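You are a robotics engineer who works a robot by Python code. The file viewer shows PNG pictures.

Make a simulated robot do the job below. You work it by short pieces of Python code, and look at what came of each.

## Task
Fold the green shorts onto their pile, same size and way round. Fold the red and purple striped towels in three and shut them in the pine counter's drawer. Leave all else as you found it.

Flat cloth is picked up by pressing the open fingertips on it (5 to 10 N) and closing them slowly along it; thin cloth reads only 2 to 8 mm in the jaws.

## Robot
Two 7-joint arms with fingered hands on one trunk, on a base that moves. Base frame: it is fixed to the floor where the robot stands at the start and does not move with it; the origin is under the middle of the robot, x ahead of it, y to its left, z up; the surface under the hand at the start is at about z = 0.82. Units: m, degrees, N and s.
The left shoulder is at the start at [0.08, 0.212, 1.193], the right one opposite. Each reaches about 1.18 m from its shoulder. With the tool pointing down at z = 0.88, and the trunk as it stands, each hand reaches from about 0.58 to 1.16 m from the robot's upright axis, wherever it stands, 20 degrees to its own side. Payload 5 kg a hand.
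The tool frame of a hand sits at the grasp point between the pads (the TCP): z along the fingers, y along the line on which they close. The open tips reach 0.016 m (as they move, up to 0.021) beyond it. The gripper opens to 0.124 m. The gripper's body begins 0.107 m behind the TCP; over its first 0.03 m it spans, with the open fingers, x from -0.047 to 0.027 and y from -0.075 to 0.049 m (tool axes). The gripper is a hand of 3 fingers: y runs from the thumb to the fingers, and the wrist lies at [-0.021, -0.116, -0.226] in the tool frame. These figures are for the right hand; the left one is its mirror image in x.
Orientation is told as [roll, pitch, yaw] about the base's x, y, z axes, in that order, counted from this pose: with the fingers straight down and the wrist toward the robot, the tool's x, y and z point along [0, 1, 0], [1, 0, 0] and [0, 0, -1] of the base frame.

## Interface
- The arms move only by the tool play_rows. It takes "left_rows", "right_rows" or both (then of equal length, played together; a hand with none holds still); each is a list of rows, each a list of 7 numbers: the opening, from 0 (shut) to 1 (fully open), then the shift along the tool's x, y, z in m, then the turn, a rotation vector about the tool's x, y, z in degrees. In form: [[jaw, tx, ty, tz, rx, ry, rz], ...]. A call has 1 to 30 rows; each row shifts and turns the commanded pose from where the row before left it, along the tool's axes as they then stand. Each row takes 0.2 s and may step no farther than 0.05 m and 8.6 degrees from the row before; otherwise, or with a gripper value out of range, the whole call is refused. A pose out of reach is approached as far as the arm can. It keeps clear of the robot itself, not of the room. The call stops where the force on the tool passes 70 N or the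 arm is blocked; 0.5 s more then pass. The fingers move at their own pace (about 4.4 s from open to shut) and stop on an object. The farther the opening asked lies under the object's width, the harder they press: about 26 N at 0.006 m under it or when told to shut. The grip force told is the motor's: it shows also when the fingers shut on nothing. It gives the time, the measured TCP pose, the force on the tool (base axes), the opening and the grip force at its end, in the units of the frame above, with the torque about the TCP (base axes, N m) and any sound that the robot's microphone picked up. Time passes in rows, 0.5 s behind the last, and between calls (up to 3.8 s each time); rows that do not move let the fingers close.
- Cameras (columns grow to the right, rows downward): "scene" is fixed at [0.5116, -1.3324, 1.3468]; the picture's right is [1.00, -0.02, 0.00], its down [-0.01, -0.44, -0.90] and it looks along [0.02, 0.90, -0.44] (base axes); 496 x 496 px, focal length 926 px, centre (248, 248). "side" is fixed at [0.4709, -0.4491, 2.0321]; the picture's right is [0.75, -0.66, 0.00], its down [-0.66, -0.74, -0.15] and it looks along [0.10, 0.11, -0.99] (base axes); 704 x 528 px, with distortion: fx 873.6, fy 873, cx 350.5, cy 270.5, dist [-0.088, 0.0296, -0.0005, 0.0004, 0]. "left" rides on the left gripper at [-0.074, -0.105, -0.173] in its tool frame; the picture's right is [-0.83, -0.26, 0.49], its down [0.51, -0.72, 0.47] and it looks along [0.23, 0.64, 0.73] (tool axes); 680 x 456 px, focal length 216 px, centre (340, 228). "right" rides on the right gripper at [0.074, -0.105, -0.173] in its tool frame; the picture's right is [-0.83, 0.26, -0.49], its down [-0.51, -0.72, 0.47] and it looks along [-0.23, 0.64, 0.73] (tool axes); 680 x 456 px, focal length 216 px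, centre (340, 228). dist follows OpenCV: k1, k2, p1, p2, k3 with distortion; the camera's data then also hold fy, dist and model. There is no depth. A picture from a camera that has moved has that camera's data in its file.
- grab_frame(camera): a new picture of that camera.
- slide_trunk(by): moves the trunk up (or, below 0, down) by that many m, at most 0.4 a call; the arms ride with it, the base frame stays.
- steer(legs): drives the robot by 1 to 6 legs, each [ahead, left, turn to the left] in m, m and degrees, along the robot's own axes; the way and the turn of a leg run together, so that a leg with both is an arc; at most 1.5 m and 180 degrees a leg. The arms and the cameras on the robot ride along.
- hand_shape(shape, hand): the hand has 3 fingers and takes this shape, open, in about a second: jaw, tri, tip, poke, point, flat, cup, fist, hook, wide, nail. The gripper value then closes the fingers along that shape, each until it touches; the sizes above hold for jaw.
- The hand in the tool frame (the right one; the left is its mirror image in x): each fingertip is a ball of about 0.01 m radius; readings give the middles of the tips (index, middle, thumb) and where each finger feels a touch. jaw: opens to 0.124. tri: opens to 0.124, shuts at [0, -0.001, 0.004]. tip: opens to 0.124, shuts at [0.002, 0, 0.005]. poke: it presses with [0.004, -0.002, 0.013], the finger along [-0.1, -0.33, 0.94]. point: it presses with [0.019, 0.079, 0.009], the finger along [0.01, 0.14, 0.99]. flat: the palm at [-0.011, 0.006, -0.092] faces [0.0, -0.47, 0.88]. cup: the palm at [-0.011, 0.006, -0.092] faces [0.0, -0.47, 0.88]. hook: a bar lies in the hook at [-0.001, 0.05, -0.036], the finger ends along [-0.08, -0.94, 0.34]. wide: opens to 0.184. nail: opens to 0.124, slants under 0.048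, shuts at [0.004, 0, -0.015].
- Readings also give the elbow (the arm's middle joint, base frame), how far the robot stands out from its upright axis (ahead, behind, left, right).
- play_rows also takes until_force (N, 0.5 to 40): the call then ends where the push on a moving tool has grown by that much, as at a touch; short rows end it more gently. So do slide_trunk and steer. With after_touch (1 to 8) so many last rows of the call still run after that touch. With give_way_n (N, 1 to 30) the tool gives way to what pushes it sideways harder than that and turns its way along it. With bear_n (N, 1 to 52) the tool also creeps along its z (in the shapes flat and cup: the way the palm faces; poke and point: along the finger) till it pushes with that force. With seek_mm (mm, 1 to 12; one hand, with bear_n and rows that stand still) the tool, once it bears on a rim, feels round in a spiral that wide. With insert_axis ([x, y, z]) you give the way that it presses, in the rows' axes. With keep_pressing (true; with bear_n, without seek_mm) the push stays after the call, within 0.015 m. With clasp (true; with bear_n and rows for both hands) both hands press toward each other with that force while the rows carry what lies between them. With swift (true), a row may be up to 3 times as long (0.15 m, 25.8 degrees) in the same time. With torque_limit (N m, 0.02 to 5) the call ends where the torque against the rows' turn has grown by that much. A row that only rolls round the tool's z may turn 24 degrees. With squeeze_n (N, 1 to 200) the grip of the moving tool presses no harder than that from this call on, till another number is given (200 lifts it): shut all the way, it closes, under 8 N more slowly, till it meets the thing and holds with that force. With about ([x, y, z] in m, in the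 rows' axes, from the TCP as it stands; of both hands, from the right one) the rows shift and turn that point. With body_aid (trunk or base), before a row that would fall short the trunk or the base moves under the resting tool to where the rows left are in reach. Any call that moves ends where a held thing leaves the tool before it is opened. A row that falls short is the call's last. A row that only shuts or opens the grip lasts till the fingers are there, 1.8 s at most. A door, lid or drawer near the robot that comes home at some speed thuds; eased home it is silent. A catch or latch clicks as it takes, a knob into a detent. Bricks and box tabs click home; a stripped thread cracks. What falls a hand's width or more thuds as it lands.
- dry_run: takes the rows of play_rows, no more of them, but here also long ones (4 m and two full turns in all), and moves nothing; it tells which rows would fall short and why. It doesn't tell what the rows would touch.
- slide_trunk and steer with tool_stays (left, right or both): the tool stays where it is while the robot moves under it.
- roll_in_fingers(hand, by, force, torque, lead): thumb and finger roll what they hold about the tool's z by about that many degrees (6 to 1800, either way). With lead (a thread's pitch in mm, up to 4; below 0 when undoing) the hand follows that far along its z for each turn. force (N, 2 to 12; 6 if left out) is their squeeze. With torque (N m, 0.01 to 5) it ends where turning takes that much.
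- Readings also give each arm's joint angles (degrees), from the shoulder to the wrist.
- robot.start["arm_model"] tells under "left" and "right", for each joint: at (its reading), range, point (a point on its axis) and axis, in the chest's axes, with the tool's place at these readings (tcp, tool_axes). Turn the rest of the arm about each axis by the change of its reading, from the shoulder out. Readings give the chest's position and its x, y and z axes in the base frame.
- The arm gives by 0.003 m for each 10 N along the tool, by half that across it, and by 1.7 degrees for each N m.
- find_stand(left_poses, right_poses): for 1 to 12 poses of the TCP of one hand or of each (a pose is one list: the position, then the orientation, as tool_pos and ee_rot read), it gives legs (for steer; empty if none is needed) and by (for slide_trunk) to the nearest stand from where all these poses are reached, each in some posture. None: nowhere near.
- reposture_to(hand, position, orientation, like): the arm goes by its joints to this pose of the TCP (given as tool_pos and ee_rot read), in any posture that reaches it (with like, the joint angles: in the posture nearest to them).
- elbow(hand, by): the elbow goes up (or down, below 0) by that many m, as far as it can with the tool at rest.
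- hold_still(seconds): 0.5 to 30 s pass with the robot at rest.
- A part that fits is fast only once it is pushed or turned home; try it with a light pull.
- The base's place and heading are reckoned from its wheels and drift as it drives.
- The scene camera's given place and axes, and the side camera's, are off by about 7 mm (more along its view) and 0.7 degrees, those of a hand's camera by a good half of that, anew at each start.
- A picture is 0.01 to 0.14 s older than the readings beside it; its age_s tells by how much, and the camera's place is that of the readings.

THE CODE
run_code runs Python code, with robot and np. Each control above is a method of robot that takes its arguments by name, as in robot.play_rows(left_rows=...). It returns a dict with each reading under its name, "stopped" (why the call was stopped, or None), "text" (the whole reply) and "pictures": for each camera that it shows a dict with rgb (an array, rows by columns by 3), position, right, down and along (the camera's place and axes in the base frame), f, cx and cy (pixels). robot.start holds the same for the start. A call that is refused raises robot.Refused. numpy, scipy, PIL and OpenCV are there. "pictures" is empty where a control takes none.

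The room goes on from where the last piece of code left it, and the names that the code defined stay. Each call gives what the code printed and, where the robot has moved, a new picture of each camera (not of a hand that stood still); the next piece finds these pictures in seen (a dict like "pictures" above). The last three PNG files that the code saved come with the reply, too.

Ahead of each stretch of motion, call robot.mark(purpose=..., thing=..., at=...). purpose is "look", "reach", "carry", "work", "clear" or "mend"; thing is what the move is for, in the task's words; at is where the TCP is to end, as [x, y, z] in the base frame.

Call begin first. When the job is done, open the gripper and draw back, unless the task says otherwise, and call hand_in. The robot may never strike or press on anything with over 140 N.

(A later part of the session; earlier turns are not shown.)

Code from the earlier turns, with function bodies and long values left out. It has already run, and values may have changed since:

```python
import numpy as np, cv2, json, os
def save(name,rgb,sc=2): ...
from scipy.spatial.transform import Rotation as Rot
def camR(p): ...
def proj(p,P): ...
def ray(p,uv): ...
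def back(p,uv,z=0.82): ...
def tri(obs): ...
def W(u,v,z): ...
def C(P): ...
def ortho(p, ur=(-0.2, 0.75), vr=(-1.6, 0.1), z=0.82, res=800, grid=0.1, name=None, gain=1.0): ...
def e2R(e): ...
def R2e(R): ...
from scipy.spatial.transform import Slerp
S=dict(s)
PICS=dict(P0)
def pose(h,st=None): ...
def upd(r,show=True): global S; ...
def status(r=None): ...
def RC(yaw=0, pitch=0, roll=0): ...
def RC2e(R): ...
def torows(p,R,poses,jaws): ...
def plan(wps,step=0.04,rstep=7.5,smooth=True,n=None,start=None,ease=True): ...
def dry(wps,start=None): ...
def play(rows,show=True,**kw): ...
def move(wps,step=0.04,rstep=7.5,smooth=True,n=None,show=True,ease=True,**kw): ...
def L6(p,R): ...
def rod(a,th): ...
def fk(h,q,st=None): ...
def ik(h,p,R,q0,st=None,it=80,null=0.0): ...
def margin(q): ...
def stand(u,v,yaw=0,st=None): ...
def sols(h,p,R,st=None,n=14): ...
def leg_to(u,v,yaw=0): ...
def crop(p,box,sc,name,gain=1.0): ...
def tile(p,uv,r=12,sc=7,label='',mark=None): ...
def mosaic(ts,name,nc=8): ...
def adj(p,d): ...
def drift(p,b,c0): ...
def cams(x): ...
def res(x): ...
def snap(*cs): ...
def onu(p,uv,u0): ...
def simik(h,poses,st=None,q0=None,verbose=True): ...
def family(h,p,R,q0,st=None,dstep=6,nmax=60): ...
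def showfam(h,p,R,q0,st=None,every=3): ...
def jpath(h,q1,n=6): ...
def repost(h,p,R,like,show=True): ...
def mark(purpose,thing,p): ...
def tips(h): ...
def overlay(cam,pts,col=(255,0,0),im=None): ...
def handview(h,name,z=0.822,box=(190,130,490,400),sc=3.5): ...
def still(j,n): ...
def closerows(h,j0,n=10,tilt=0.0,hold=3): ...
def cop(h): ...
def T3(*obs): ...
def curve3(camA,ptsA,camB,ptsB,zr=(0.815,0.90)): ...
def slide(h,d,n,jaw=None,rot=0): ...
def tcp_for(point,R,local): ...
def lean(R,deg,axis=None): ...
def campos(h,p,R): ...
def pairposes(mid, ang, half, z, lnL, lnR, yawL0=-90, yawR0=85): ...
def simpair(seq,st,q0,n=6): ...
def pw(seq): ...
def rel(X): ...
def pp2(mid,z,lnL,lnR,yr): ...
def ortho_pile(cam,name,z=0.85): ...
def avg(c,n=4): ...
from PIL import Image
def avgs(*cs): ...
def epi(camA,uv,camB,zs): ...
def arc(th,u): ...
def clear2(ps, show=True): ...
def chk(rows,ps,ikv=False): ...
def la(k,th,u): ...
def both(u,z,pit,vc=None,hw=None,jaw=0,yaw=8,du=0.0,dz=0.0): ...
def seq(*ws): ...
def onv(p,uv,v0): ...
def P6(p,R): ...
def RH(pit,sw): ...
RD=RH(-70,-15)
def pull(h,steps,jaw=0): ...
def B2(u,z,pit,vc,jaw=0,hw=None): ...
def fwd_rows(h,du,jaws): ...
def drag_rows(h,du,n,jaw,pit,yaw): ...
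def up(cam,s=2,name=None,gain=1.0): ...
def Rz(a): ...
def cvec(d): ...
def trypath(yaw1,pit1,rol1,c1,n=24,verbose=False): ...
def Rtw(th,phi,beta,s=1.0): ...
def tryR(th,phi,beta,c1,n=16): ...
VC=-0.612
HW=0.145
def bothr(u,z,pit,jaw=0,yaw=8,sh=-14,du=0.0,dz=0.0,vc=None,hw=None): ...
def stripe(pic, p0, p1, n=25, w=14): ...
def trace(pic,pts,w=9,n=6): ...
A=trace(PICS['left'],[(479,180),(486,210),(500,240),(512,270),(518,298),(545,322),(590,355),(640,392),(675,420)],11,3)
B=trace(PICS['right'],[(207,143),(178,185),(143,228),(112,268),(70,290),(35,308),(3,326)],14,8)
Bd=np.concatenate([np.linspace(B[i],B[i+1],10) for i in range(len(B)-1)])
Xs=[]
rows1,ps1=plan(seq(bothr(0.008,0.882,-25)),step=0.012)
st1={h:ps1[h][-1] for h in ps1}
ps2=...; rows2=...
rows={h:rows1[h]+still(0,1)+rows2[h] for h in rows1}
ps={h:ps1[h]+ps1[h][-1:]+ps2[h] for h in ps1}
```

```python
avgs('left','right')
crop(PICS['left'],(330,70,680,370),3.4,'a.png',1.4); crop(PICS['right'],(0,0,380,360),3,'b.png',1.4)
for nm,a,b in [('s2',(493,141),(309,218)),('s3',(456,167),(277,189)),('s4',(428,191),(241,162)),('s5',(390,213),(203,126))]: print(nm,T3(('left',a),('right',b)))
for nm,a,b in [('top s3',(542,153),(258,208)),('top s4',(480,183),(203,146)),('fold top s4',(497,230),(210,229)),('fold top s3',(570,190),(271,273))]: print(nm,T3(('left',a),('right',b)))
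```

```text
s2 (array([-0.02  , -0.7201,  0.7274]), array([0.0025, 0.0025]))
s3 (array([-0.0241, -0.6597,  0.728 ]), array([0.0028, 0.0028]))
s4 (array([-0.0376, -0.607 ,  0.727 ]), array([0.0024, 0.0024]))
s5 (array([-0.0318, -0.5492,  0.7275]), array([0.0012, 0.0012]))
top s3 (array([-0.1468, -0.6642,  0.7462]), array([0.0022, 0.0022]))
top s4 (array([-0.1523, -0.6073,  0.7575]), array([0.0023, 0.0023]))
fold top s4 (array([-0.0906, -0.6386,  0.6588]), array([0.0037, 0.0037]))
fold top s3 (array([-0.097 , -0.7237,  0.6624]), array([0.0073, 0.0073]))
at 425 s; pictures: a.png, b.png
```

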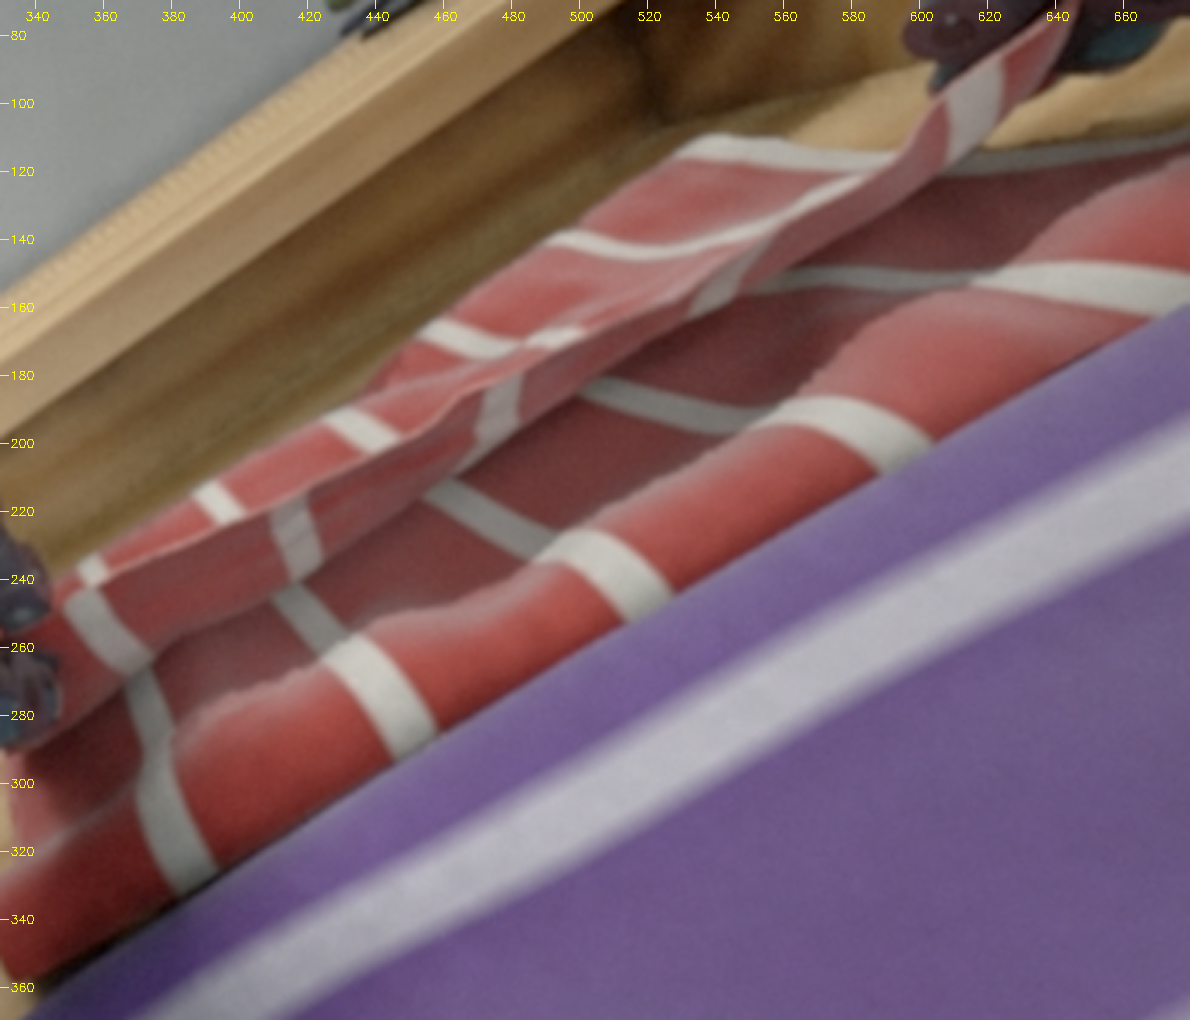

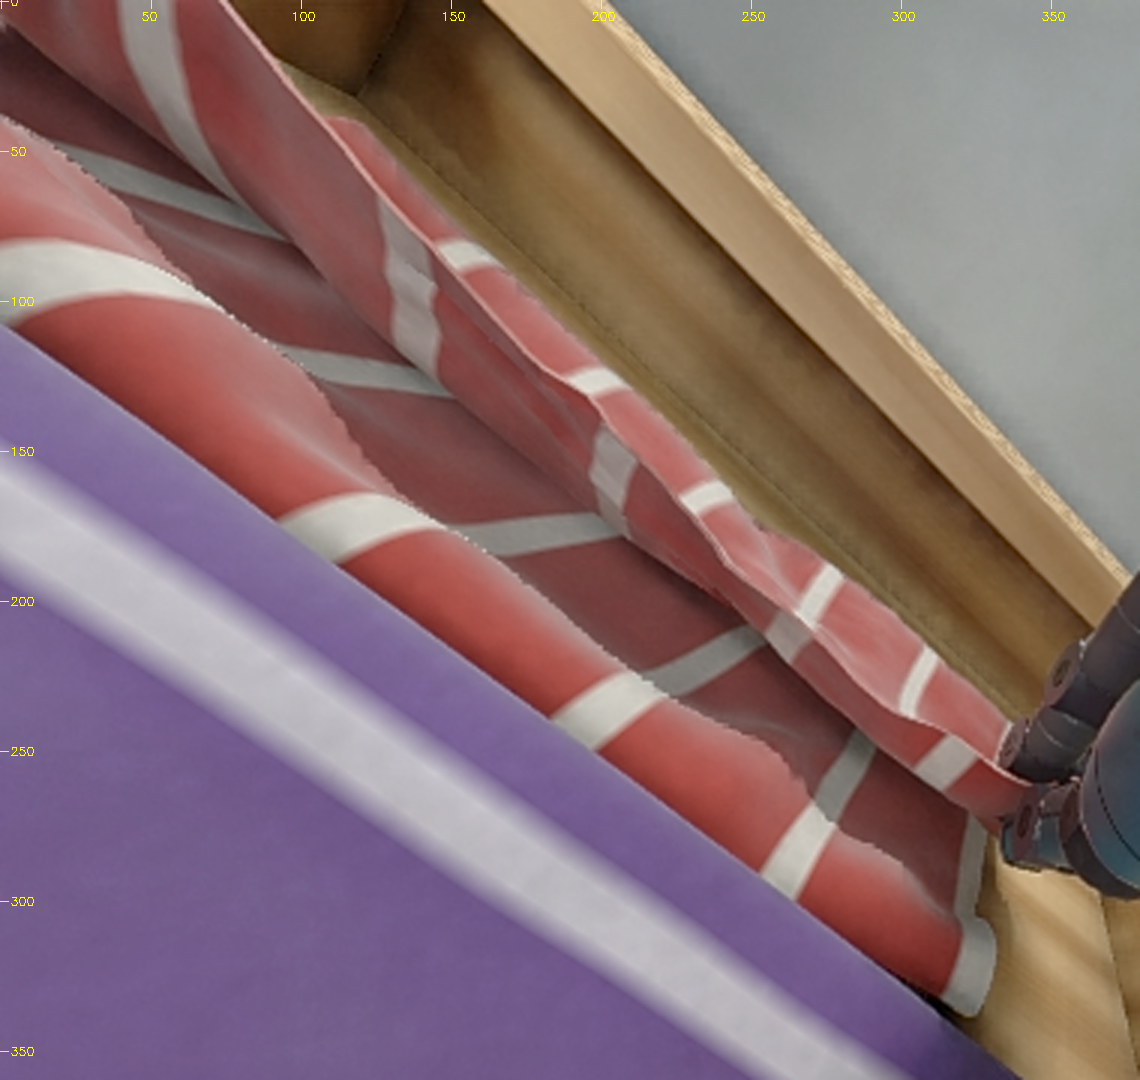

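```python
rows1,ps1=plan(seq(bothr(-0.154,0.757,-30)),step=0.01)
mark('work','red striped towel',W(-0.154,VC+HW,0.757))
r=play({h:rows1[h]+still(0.22,1) for h in rows1})
rows,ps=plan(seq(bothr(-0.185,0.761,-29,0.24),bothr(-0.215,0.768,-27,0.24),bothr(-0.235,0.82,-22,0.24),bothr(-0.235,0.90,-15,0.24,sh=0)),step=0.02); chk(rows,ps)
mark('clear','red striped towel',W(-0.235,VC+HW,0.90))
r=play(rows)
snap()
crop(PICS['side'],(0,300,300,528),4,'a.png',1.1)
up('left',1.6,gain=1.3); up('right',1.6,gain=1.3)
```

```text
t 426.5 stopped: None base [-0.6201, -0.1989, -20.6]
  L C [-0.154  -0.4673  0.7572] rpyC [  0.3 -29.8  -8. ] F [0.6, -0.2, 0.2] open 0.0259 gf 0.1 q [38.5, 34.0, -28.5, 98.1, 2.4, -33.7, 37.3] elb [-0.76 -0.23  0.89]
  R C [-0.1546 -0.7573  0.7573] rpyC [-13.8 -29.7   7.8] F [-0.4, -0.5, 0.4] open 0.029 gf 0.0 q [73.6, 32.7, -84.4, 97.0, -16.6, -68.1, 81.4] elb [-0.56 -1.14  1.  ]
11 rows: ['every row is in reach']
min hand clearance 0.100
left q end [ 46.  45. -28. 119.  24. -66.  35.] elbow v -0.23 -0.16 zmin 0.89 err 0.0001
right q end [ 80.  43. -75. 118.  17. -72.  70.] elbow v -1.21 -1.14 zmin 1.0 err 0.0003
t 429.2 stopped: None base [-0.6201, -0.1989, -20.6]
  L C [-0.2356 -0.466   0.899 ] rpyC [ -0.2 -15.3  -7.9] F [0.4, -0.3, 0.2] open 0.0282 gf 0.1 q [45.6, 44.8, -28.2, 118.8, 24.0, -65.2, 35.3] elb [-0.74 -0.16  0.96]
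  R C [-0.2361 -0.7564  0.8996] rpyC [  0.1 -15.2   8.1] F [-0.2, -0.3, -0.2] open 0.0302 gf 0.0 q [80.3, 43.4, -75.0, 118.4, 16.5, -71.4, 70.5] elb [-0.57 -1.21  1.08]
at 429 s; pictures: scene, right, left, side, a.png, left_u.png, right_u.png
```

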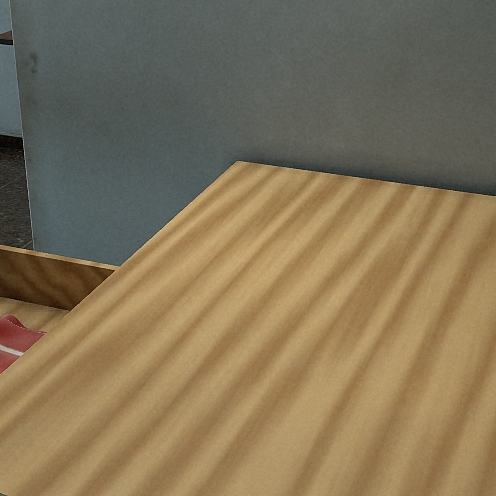

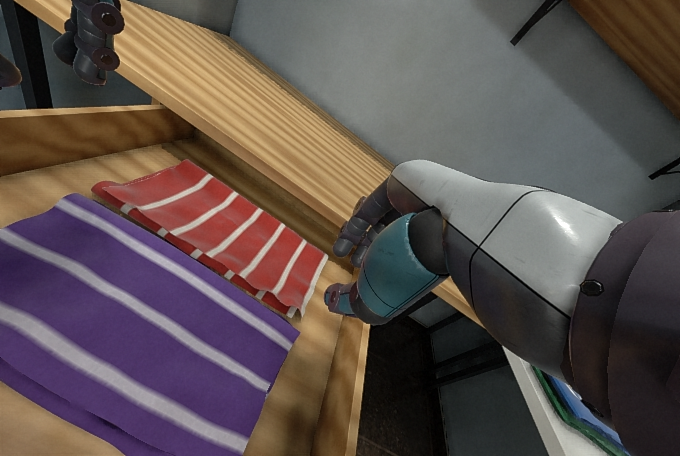

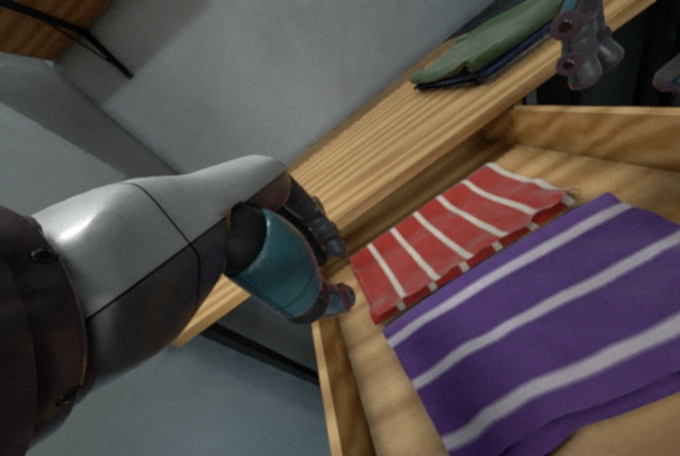

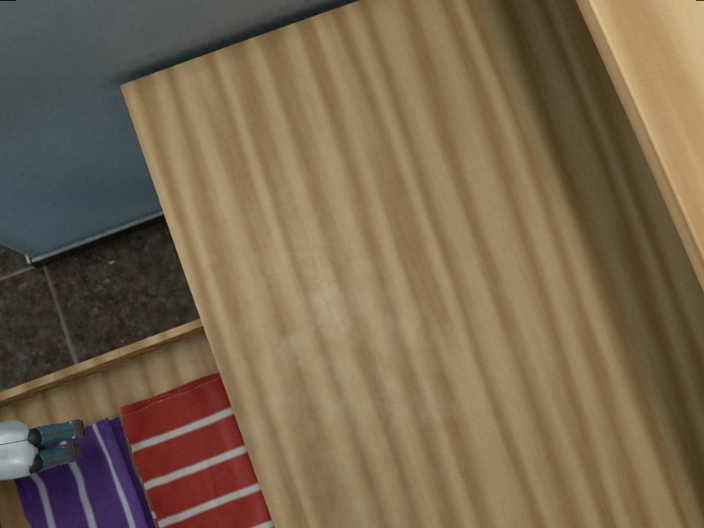

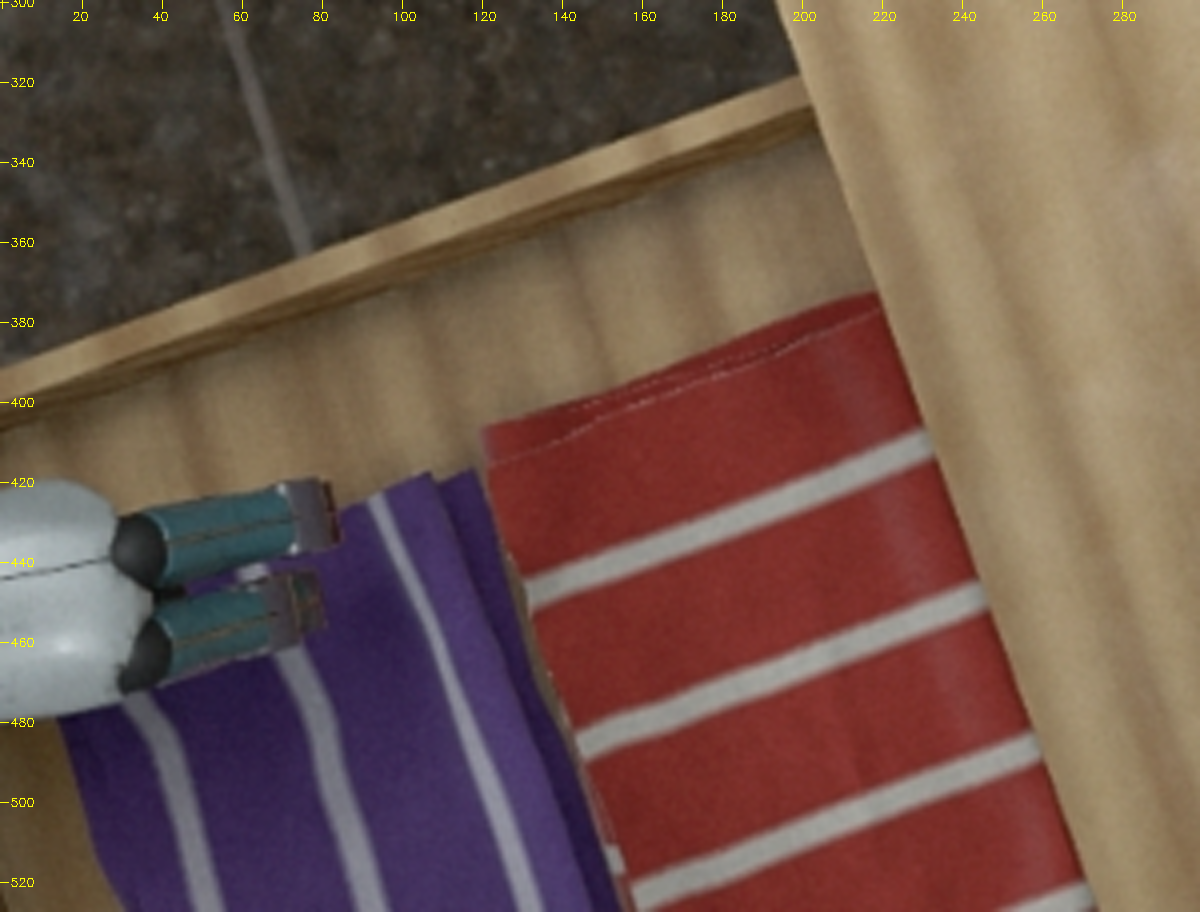

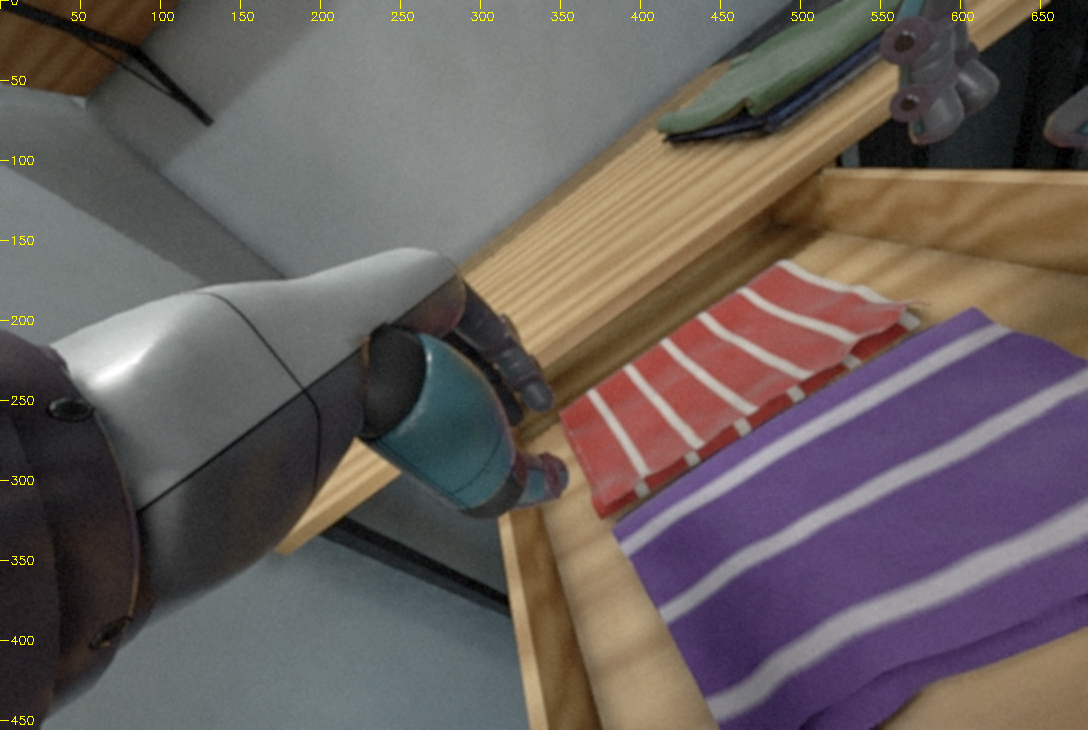

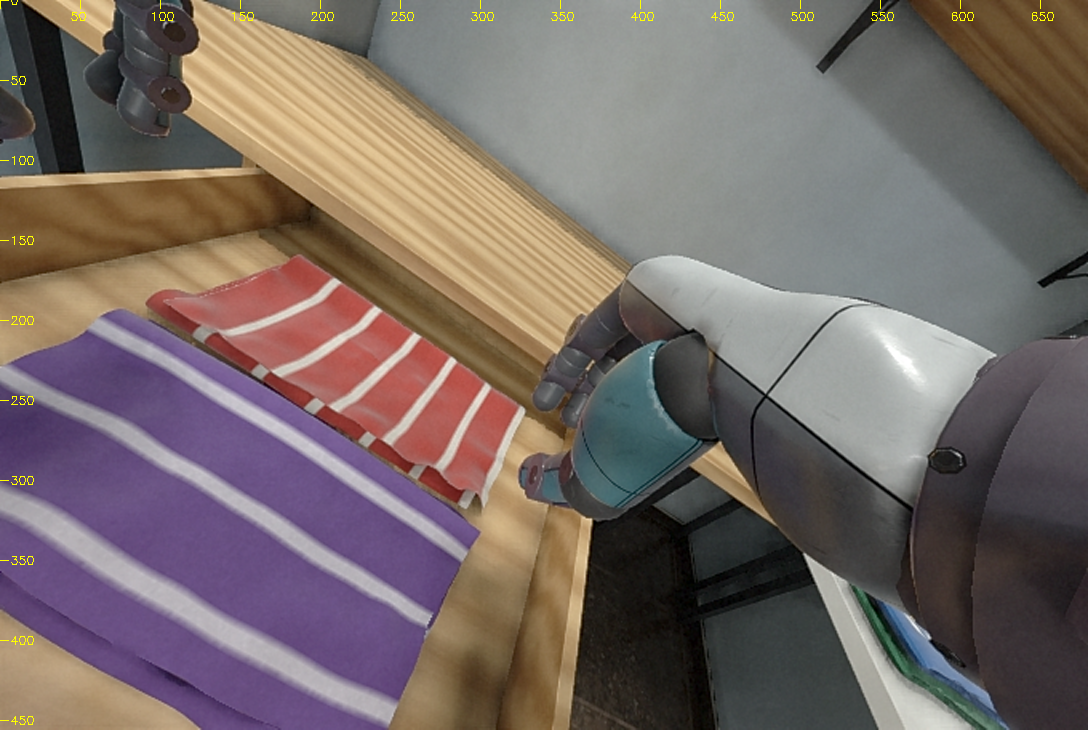

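```python
avgs('left','right','side')
a=ortho(PICS['left'],(-0.45,0.1),(-0.92,-0.32),0.728,1000,0.05,None,1.3); b=ortho(PICS['right'],(-0.45,0.1),(-0.92,-0.32),0.728,1000,0.05,None,1.3)
Image.fromarray(np.hstack([a,b])).save('a.png')
crop(PICS['left'],(390,0,600,110),6,'b.png',1.4)
print(RC2e(RD))
```

```text
[-15. -70.  -0.]
at 429 s; pictures: a.png, b.png
```

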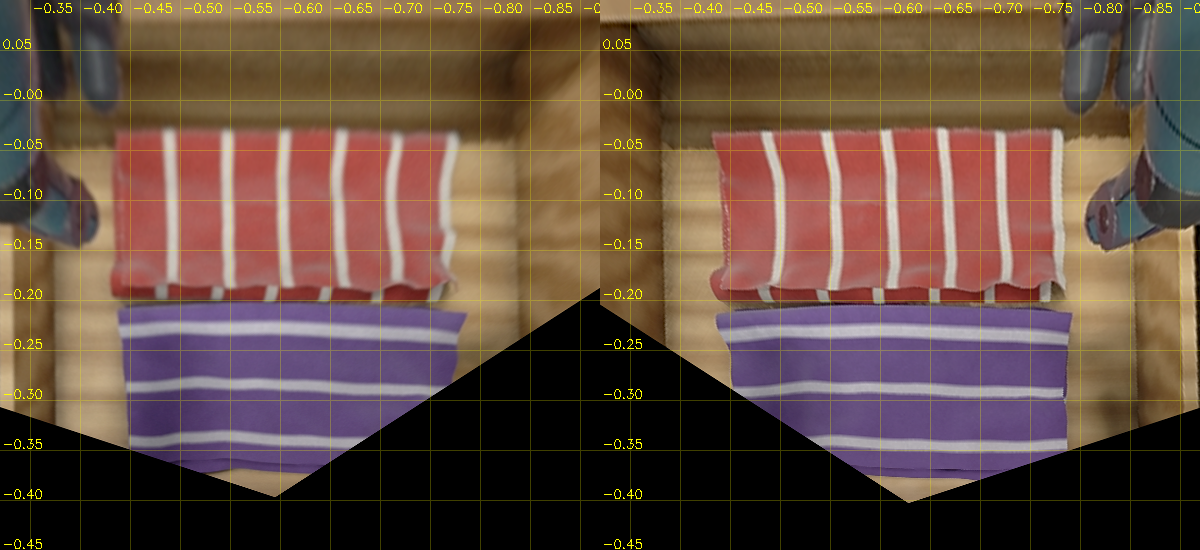

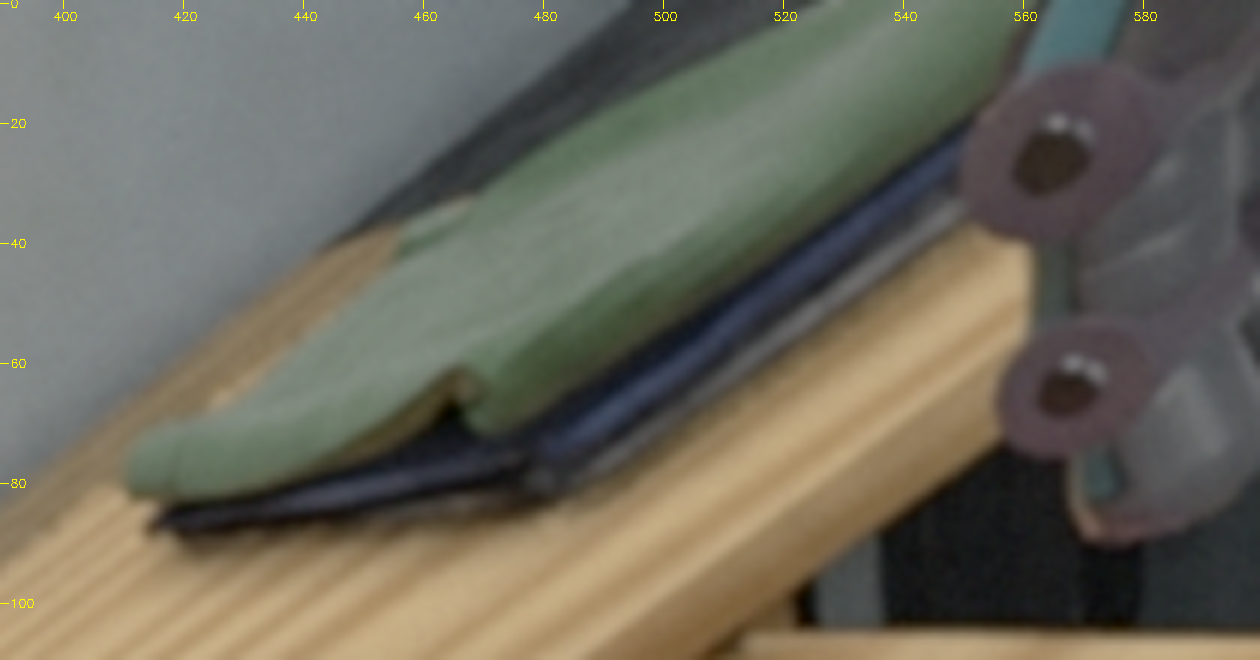

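```python
RP=RC(-5,-60,0)
wl=[(W(-0.36,-0.475,0.885),RC(-6,-35),0.24),(W(-0.46,-0.485,0.84),RC(-5,-52),0.24),(W(-0.485,-0.492,0.78),RP,0.24),(W(-0.472,-0.495,0.737),RP,0.24)]
rows,ps=plan({'left':wl},step=0.035); chk(rows,ps,True)
rows2,ps2=plan({'left':[(W(-0.04,-0.495,0.737),RP,0.24)]},step=0.04,start={'left':ps['left'][-1]})
chk({'left':rows['left']+rows2['left']},{'left':ps['left']+ps2['left']},True)
```

```text
11 rows: ['every row is in reach']
min hand clearance 0.136
    l [ 42.  46. -27. 122.  20. -63.  38.] 0.0 [-0.76 -0.15  0.96]
    l [ 25.  47. -21. 132.   2. -54.  46.] 0.0001 [-0.86 -0.15  0.94]
    l [  6.  41. -15. 137. -20. -41.  54.] 0.0001 [-0.98 -0.18  0.92]
    l [-11.  24.  -6. 134. -46. -17.  62.] 0.0002 [-1.12 -0.3   0.89]
    l [-14.  -7.  10. 124. -57.  21.  58.] 0.0 [-1.16 -0.54  0.88]
    l [-10. -12.  13. 115. -55.  29.  52.] 0.0 [-1.13 -0.58  0.87]
    l [-10. -12.  13. 115. -55.  29.  52.] 0.0 [-1.13 -0.58  0.87]
left q end [-10. -12.  13. 115. -55.  29.  52.] elbow v -0.58 -0.15 zmin 0.87 err 0.0002
23 rows: ['every row is in reach']
min hand clearance 0.136
    l [ 42.  46. -27. 122.  20. -63.  38.] 0.0 [-0.76 -0.15  0.96]
    l [  6.  41. -15. 137. -20. -41.  54.] 0.0001 [-0.98 -0.18  0.92]
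    l [-14.  -7.  10. 124. -57.  21.  58.] 0.0 [-1.16 -0.54  0.88]
    l [ -4.  -9.  11. 112. -57.  24.  54.] 0.0 [-1.08 -0.56  0.84]
    l [ 14.  -4.   7.  99. -60.  16.  58.] 0.0 [-0.94 -0.52  0.8 ]
    l [ 33.  -4.   9.  79. -60.  17.  55.] 0.0 [-0.78 -0.52  0.81]
    l [ 41.  -6.  13.  68. -59.  20.  50.] 0.0 [-0.72 -0.52  0.83]
left q end [ 41.  -6.  13.  68. -59.  20.  50.] elbow v -0.58 -0.15 zmin 0.8 err 0.0002
at 429 s; pictures: scene, side
```

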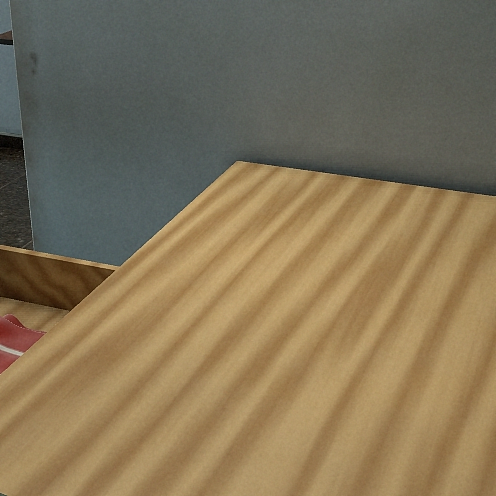

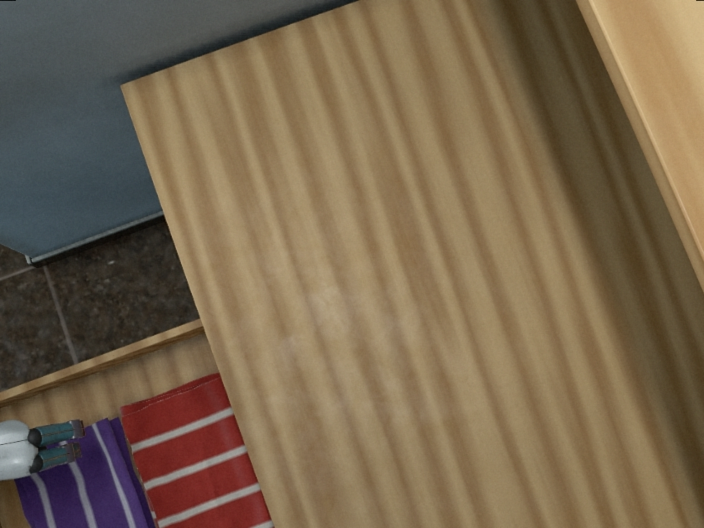

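```python
RP0=RC(-22,-40,0); RP1=RC(-12,-58,0)
wl=[(W(-0.36,-0.472,0.89),RC(-15,-26),0.24),(W(-0.455,-0.482,0.85),RC(-20,-35),0.24),(W(-0.483,-0.49,0.79),RP0,0.24),(W(-0.468,-0.493,0.742),RP0,0.24)]
rows,ps=plan({'left':wl},step=0.035); chk(rows,ps,True)
rows2,ps2=plan({'left':[(W(-0.04,-0.493,0.737),RP1,0.24)]},step=0.04,start={'left':ps['left'][-1]})
chk({'left':rows['left']+rows2['left']},{'left':ps['left']+ps2['left']},True)
tl=np.array(S['left_fingertips'])
for p,R in ps['left']: print(np.round([C(p+R@t) for t in tl],3).tolist())
print([C(back(PICS['right'],uv,0.785)).round(3) for uv in []])
```

```text
11 rows: ['every row is in reach']
min hand clearance 0.140
    l [ 42.  46. -27. 122.  23. -63.  36.] 0.0 [-0.76 -0.15  0.96]
    l [ 30.  52. -23. 131.  17. -54.  40.] 0.0 [-0.83 -0.12  0.97]
    l [ 13.  55. -16. 137.   7. -42.  44.] 0.0 [-0.92 -0.1   0.99]
    l [ -4.  51.  -9. 138.  -6. -28.  46.] 0.0 [-1.01 -0.12  0.99]
    l [-11.  41.  -8. 131. -16. -12.  44.] 0.0 [-1.08 -0.18  0.96]
    l [ -8.  38. -10. 124. -18.  -7.  43.] 0.0 [-1.07 -0.2   0.93]
    l [ -8.  38. -10. 124. -18.  -7.  43.] 0.0 [-1.07 -0.2   0.93]
left q end [ -8.  38. -10. 124. -18.  -7.  43.] elbow v -0.2 -0.1 zmin 0.93 err 0.0
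23 rows: ['every row is in reach']
min hand clearance 0.140
    l [ 42.  46. -27. 122.  23. -63.  36.] 0.0 [-0.76 -0.15  0.96]
    l [ 13.  55. -16. 137.   7. -42.  44.] 0.0 [-0.92 -0.1   0.99]
    l [-11.  41.  -8. 131. -16. -12.  44.] 0.0 [-1.08 -0.18  0.96]
    l [  0.  36. -13. 119. -17.  -7.  43.] 0.0 [-1.02 -0.21  0.9 ]
    l [ 18.  28. -16. 102. -18.  -3.  43.] 0.0 [-0.9  -0.27  0.85]
    l [ 35.  16. -13.  80. -21.   7.  39.] 0.0 [-0.77 -0.36  0.83]
    l [ 42.  11. -10.  68. -22.  13.  36.] 0.0 [-0.72 -0.4   0.84]
left q end [ 42.  11. -10.  68. -22.  13.  36.] elbow v -0.4 -0.1 zmin 0.83 err 0.0
[[-0.232, -0.478, 0.901], [-0.228, -0.456, 0.902], [-0.279, -0.463, 0.888]]
[[-0.267, -0.48, 0.9], [-0.262, -0.458, 0.901], [-0.313, -0.464, 0.885]]
[[-0.302, -0.482, 0.899], [-0.296, -0.46, 0.9], [-0.346, -0.465, 0.881]]
[[-0.336, -0.485, 0.896], [-0.329, -0.463, 0.897], [-0.378, -0.467, 0.876]]
[[-0.371, -0.489, 0.89], [-0.364, -0.467, 0.891], [-0.411, -0.469, 0.868]]
[[-0.406, -0.492, 0.878], [-0.398, -0.47, 0.879], [-0.445, -0.472, 0.854]]
[[-0.434, -0.496, 0.862], [-0.425, -0.475, 0.863], [-0.471, -0.475, 0.835]]
[[-0.454, -0.502, 0.837], [-0.445, -0.481, 0.838], [-0.489, -0.481, 0.808]]
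[[-0.466, -0.505, 0.804], [-0.457, -0.484, 0.805], [-0.5, -0.484, 0.773]]
[[-0.46, -0.507, 0.772], [-0.451, -0.486, 0.773], [-0.494, -0.486, 0.741]]
[[-0.451, -0.508, 0.753], [-0.442, -0.487, 0.755], [-0.485, -0.487, 0.723]]
[]
at 429 s; pictures: scene, side
```

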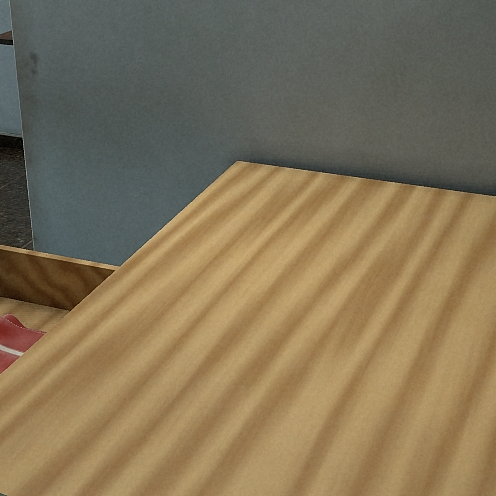

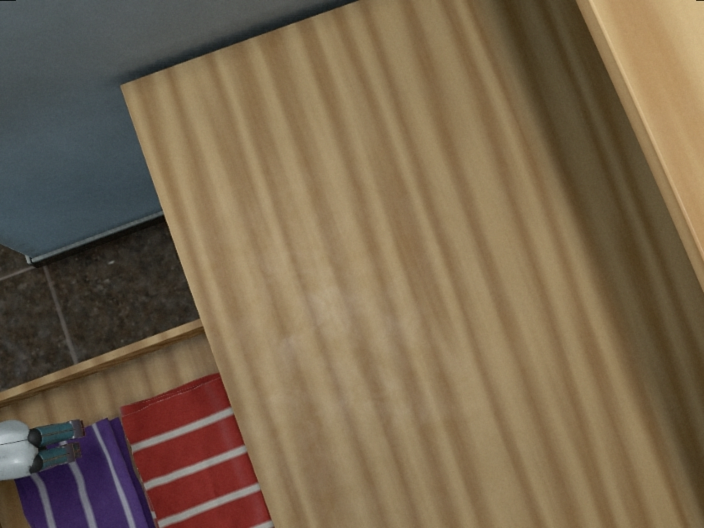

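```python
wl=[(W(-0.36,-0.472,0.89),RC(-15,-26),0.24),(W(-0.458,-0.482,0.85),RC(-20,-35),0.24),(W(-0.487,-0.49,0.79),RP0,0.24),(W(-0.478,-0.493,0.742),RP0,0.24)]
rows,ps=plan({'left':wl},step=0.035)
mark('reach',"pine counter's drawer",W(-0.478,-0.493,0.742))
r=play(rows)
snap('left','right','side')
up('left',1.8,gain=1.4)
```

```text
t 431.8 stopped: None base [-0.6201, -0.1989, -20.6]
  L C [-0.4781 -0.4931  0.7441] rpyC [ -0.3 -39.9 -22. ] F [0.5, -0.2, 0.4] open 0.0282 gf 0.0 q [-9.6, 37.2, -9.4, 125.0, -14.8, -6.9, 40.1] elb [-1.08 -0.2   0.94]
  R C [-0.2353 -0.7566  0.8999] rpyC [  0.  -15.3   8. ] F [-0.7, -0.6, 0.1] open 0.0302 gf 0.1 q [80.4, 43.4, -75.0, 118.4, 16.5, -71.5, 70.4] elb [-0.57 -1.21  1.08]
at 432 s; pictures: scene, left, side, left_u.png
```

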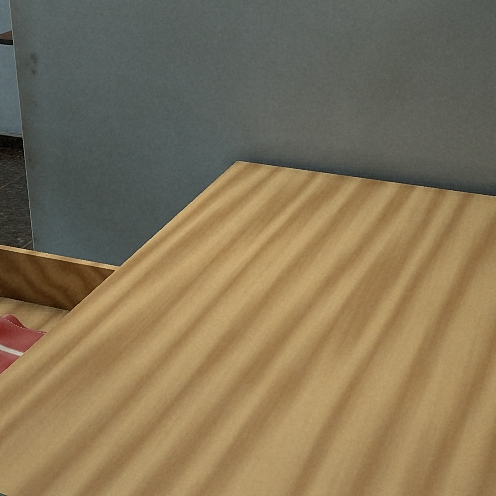

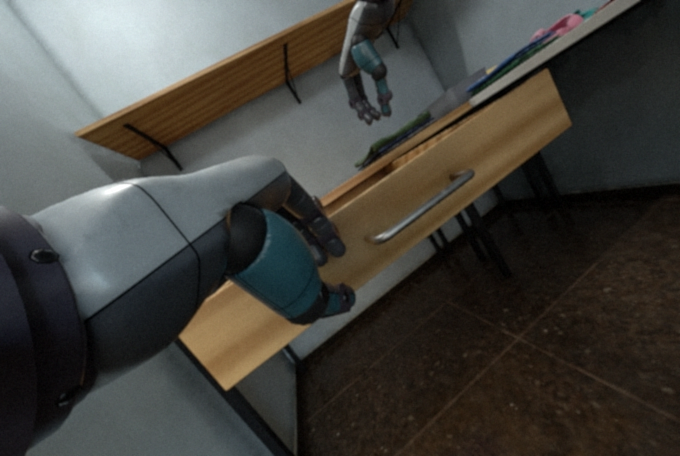

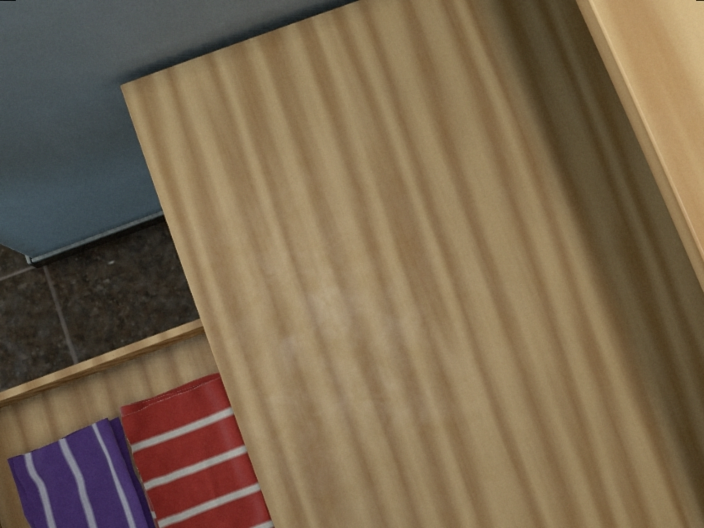

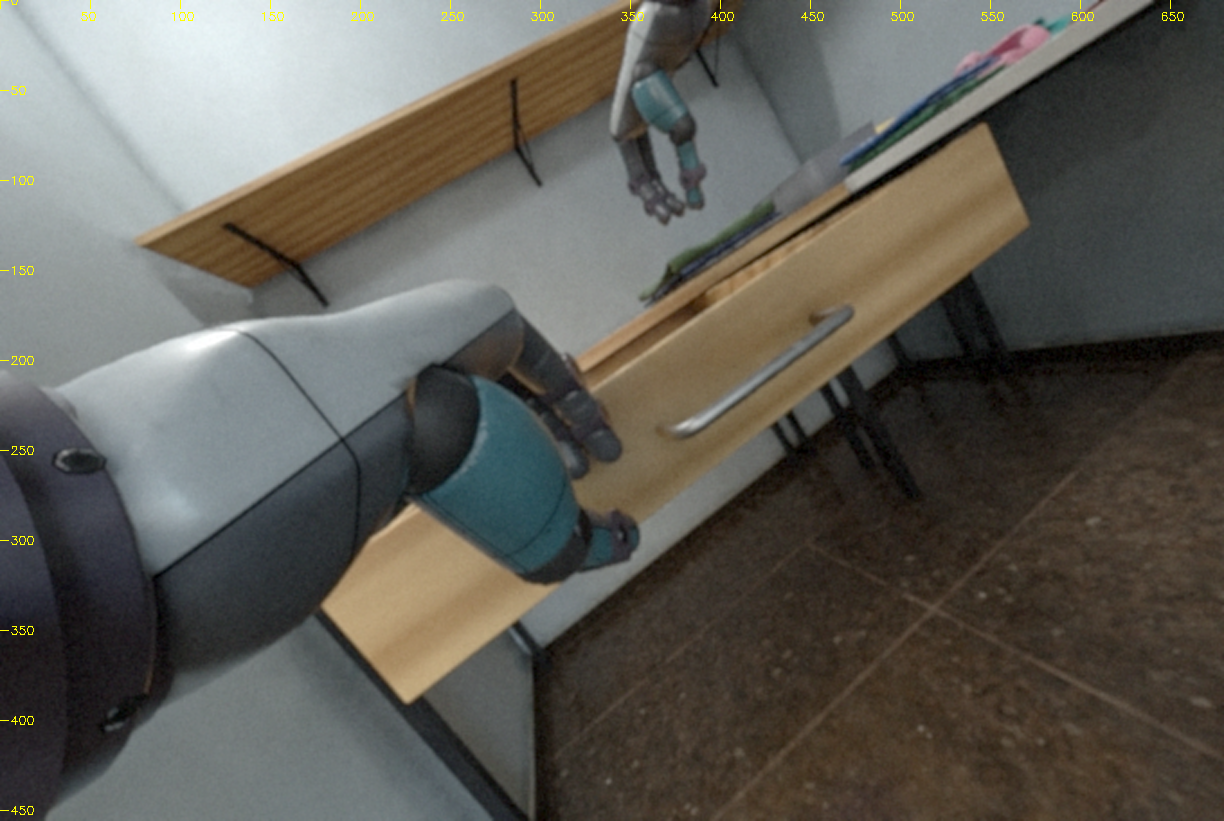

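```python
print([C(back(PICS['left'],uv,0.785)).round(3) for uv in [(177,334),(548,68),(400,170)]], onu(PICS['left'],(226,390),-0.42), onu(PICS['left'],(571,125),-0.42))
RP1=RC(-10,-58,0)
steps=np.array([0.012,0.012,0.013,0.016,0.022,0.028,0.032,0.034,0.034,0.034,0.034,0.034,0.03,0.026,0.02,0.014,0.009]); print(steps.sum())
s=np.cumsum(steps)/steps.sum(); p0,R0_=pose('left'); c0=C(p0); c1=np.array([-0.074,-0.493,0.737])
sl=Slerp([0,1],Rot.from_matrix([R0_,RP1]))
ps={'left':[(W(*(c0+(c1-c0)*k)),sl(min(k,1.0)).as_matrix()) for k in s]}
rows={'left':torows(p0,R0_,ps['left'],[0.24]*len(s))}; chk(rows,ps)
mark('work',"pine counter's drawer",W(-0.04,-0.493,0.737))
r=play(rows)
print([l for l in r['text'].split('\n') if 'touch' in l or 'sound' in l or 'hear' in l])
snap()
up('left',1.8,gain=1.4); up('right',1.8,gain=1.2)
```

```text
[array([-0.501, -0.369,  0.785]), array([-0.407, -0.934,  0.785]), array([-0.423, -0.63 ,  0.785])] [-0.42   -0.3138  0.6894] [-0.42   -0.9105  0.6943]
0.404
17 rows: ['every row is in reach']
min hand clearance 0.230
left q end [ 37.  11.  -8.  75. -21.  10.  33.] elbow v -0.4 -0.21 zmin 0.82 err 0.0003
t 435.8 stopped: None base [-0.6201, -0.1989, -20.6]
  L C [-0.0744 -0.4924  0.7365] rpyC [  0.1 -58.2 -10.2] F [0.0, 0.3, 0.0] open 0.0283 gf 0.0 q [36.5, 10.2, -7.5, 74.6, -22.8, 11.1, 34.4] elb [-0.76 -0.41  0.82]
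  R C [-0.2354 -0.7564  0.8998] rpyC [  0.  -15.3   8. ] F [-0.6, 0.0, -0.1] open 0.0302 gf 0.0 q [80.4, 43.4, -75.0, 118.4, 16.5, -71.5, 70.5] elb [-0.57 -1.21  1.08]
['left_touch: [-, [0.0208, 0.0324, 0.0127], -]']
at 436 s; pictures: scene, left, side, left_u.png, right_u.png
```

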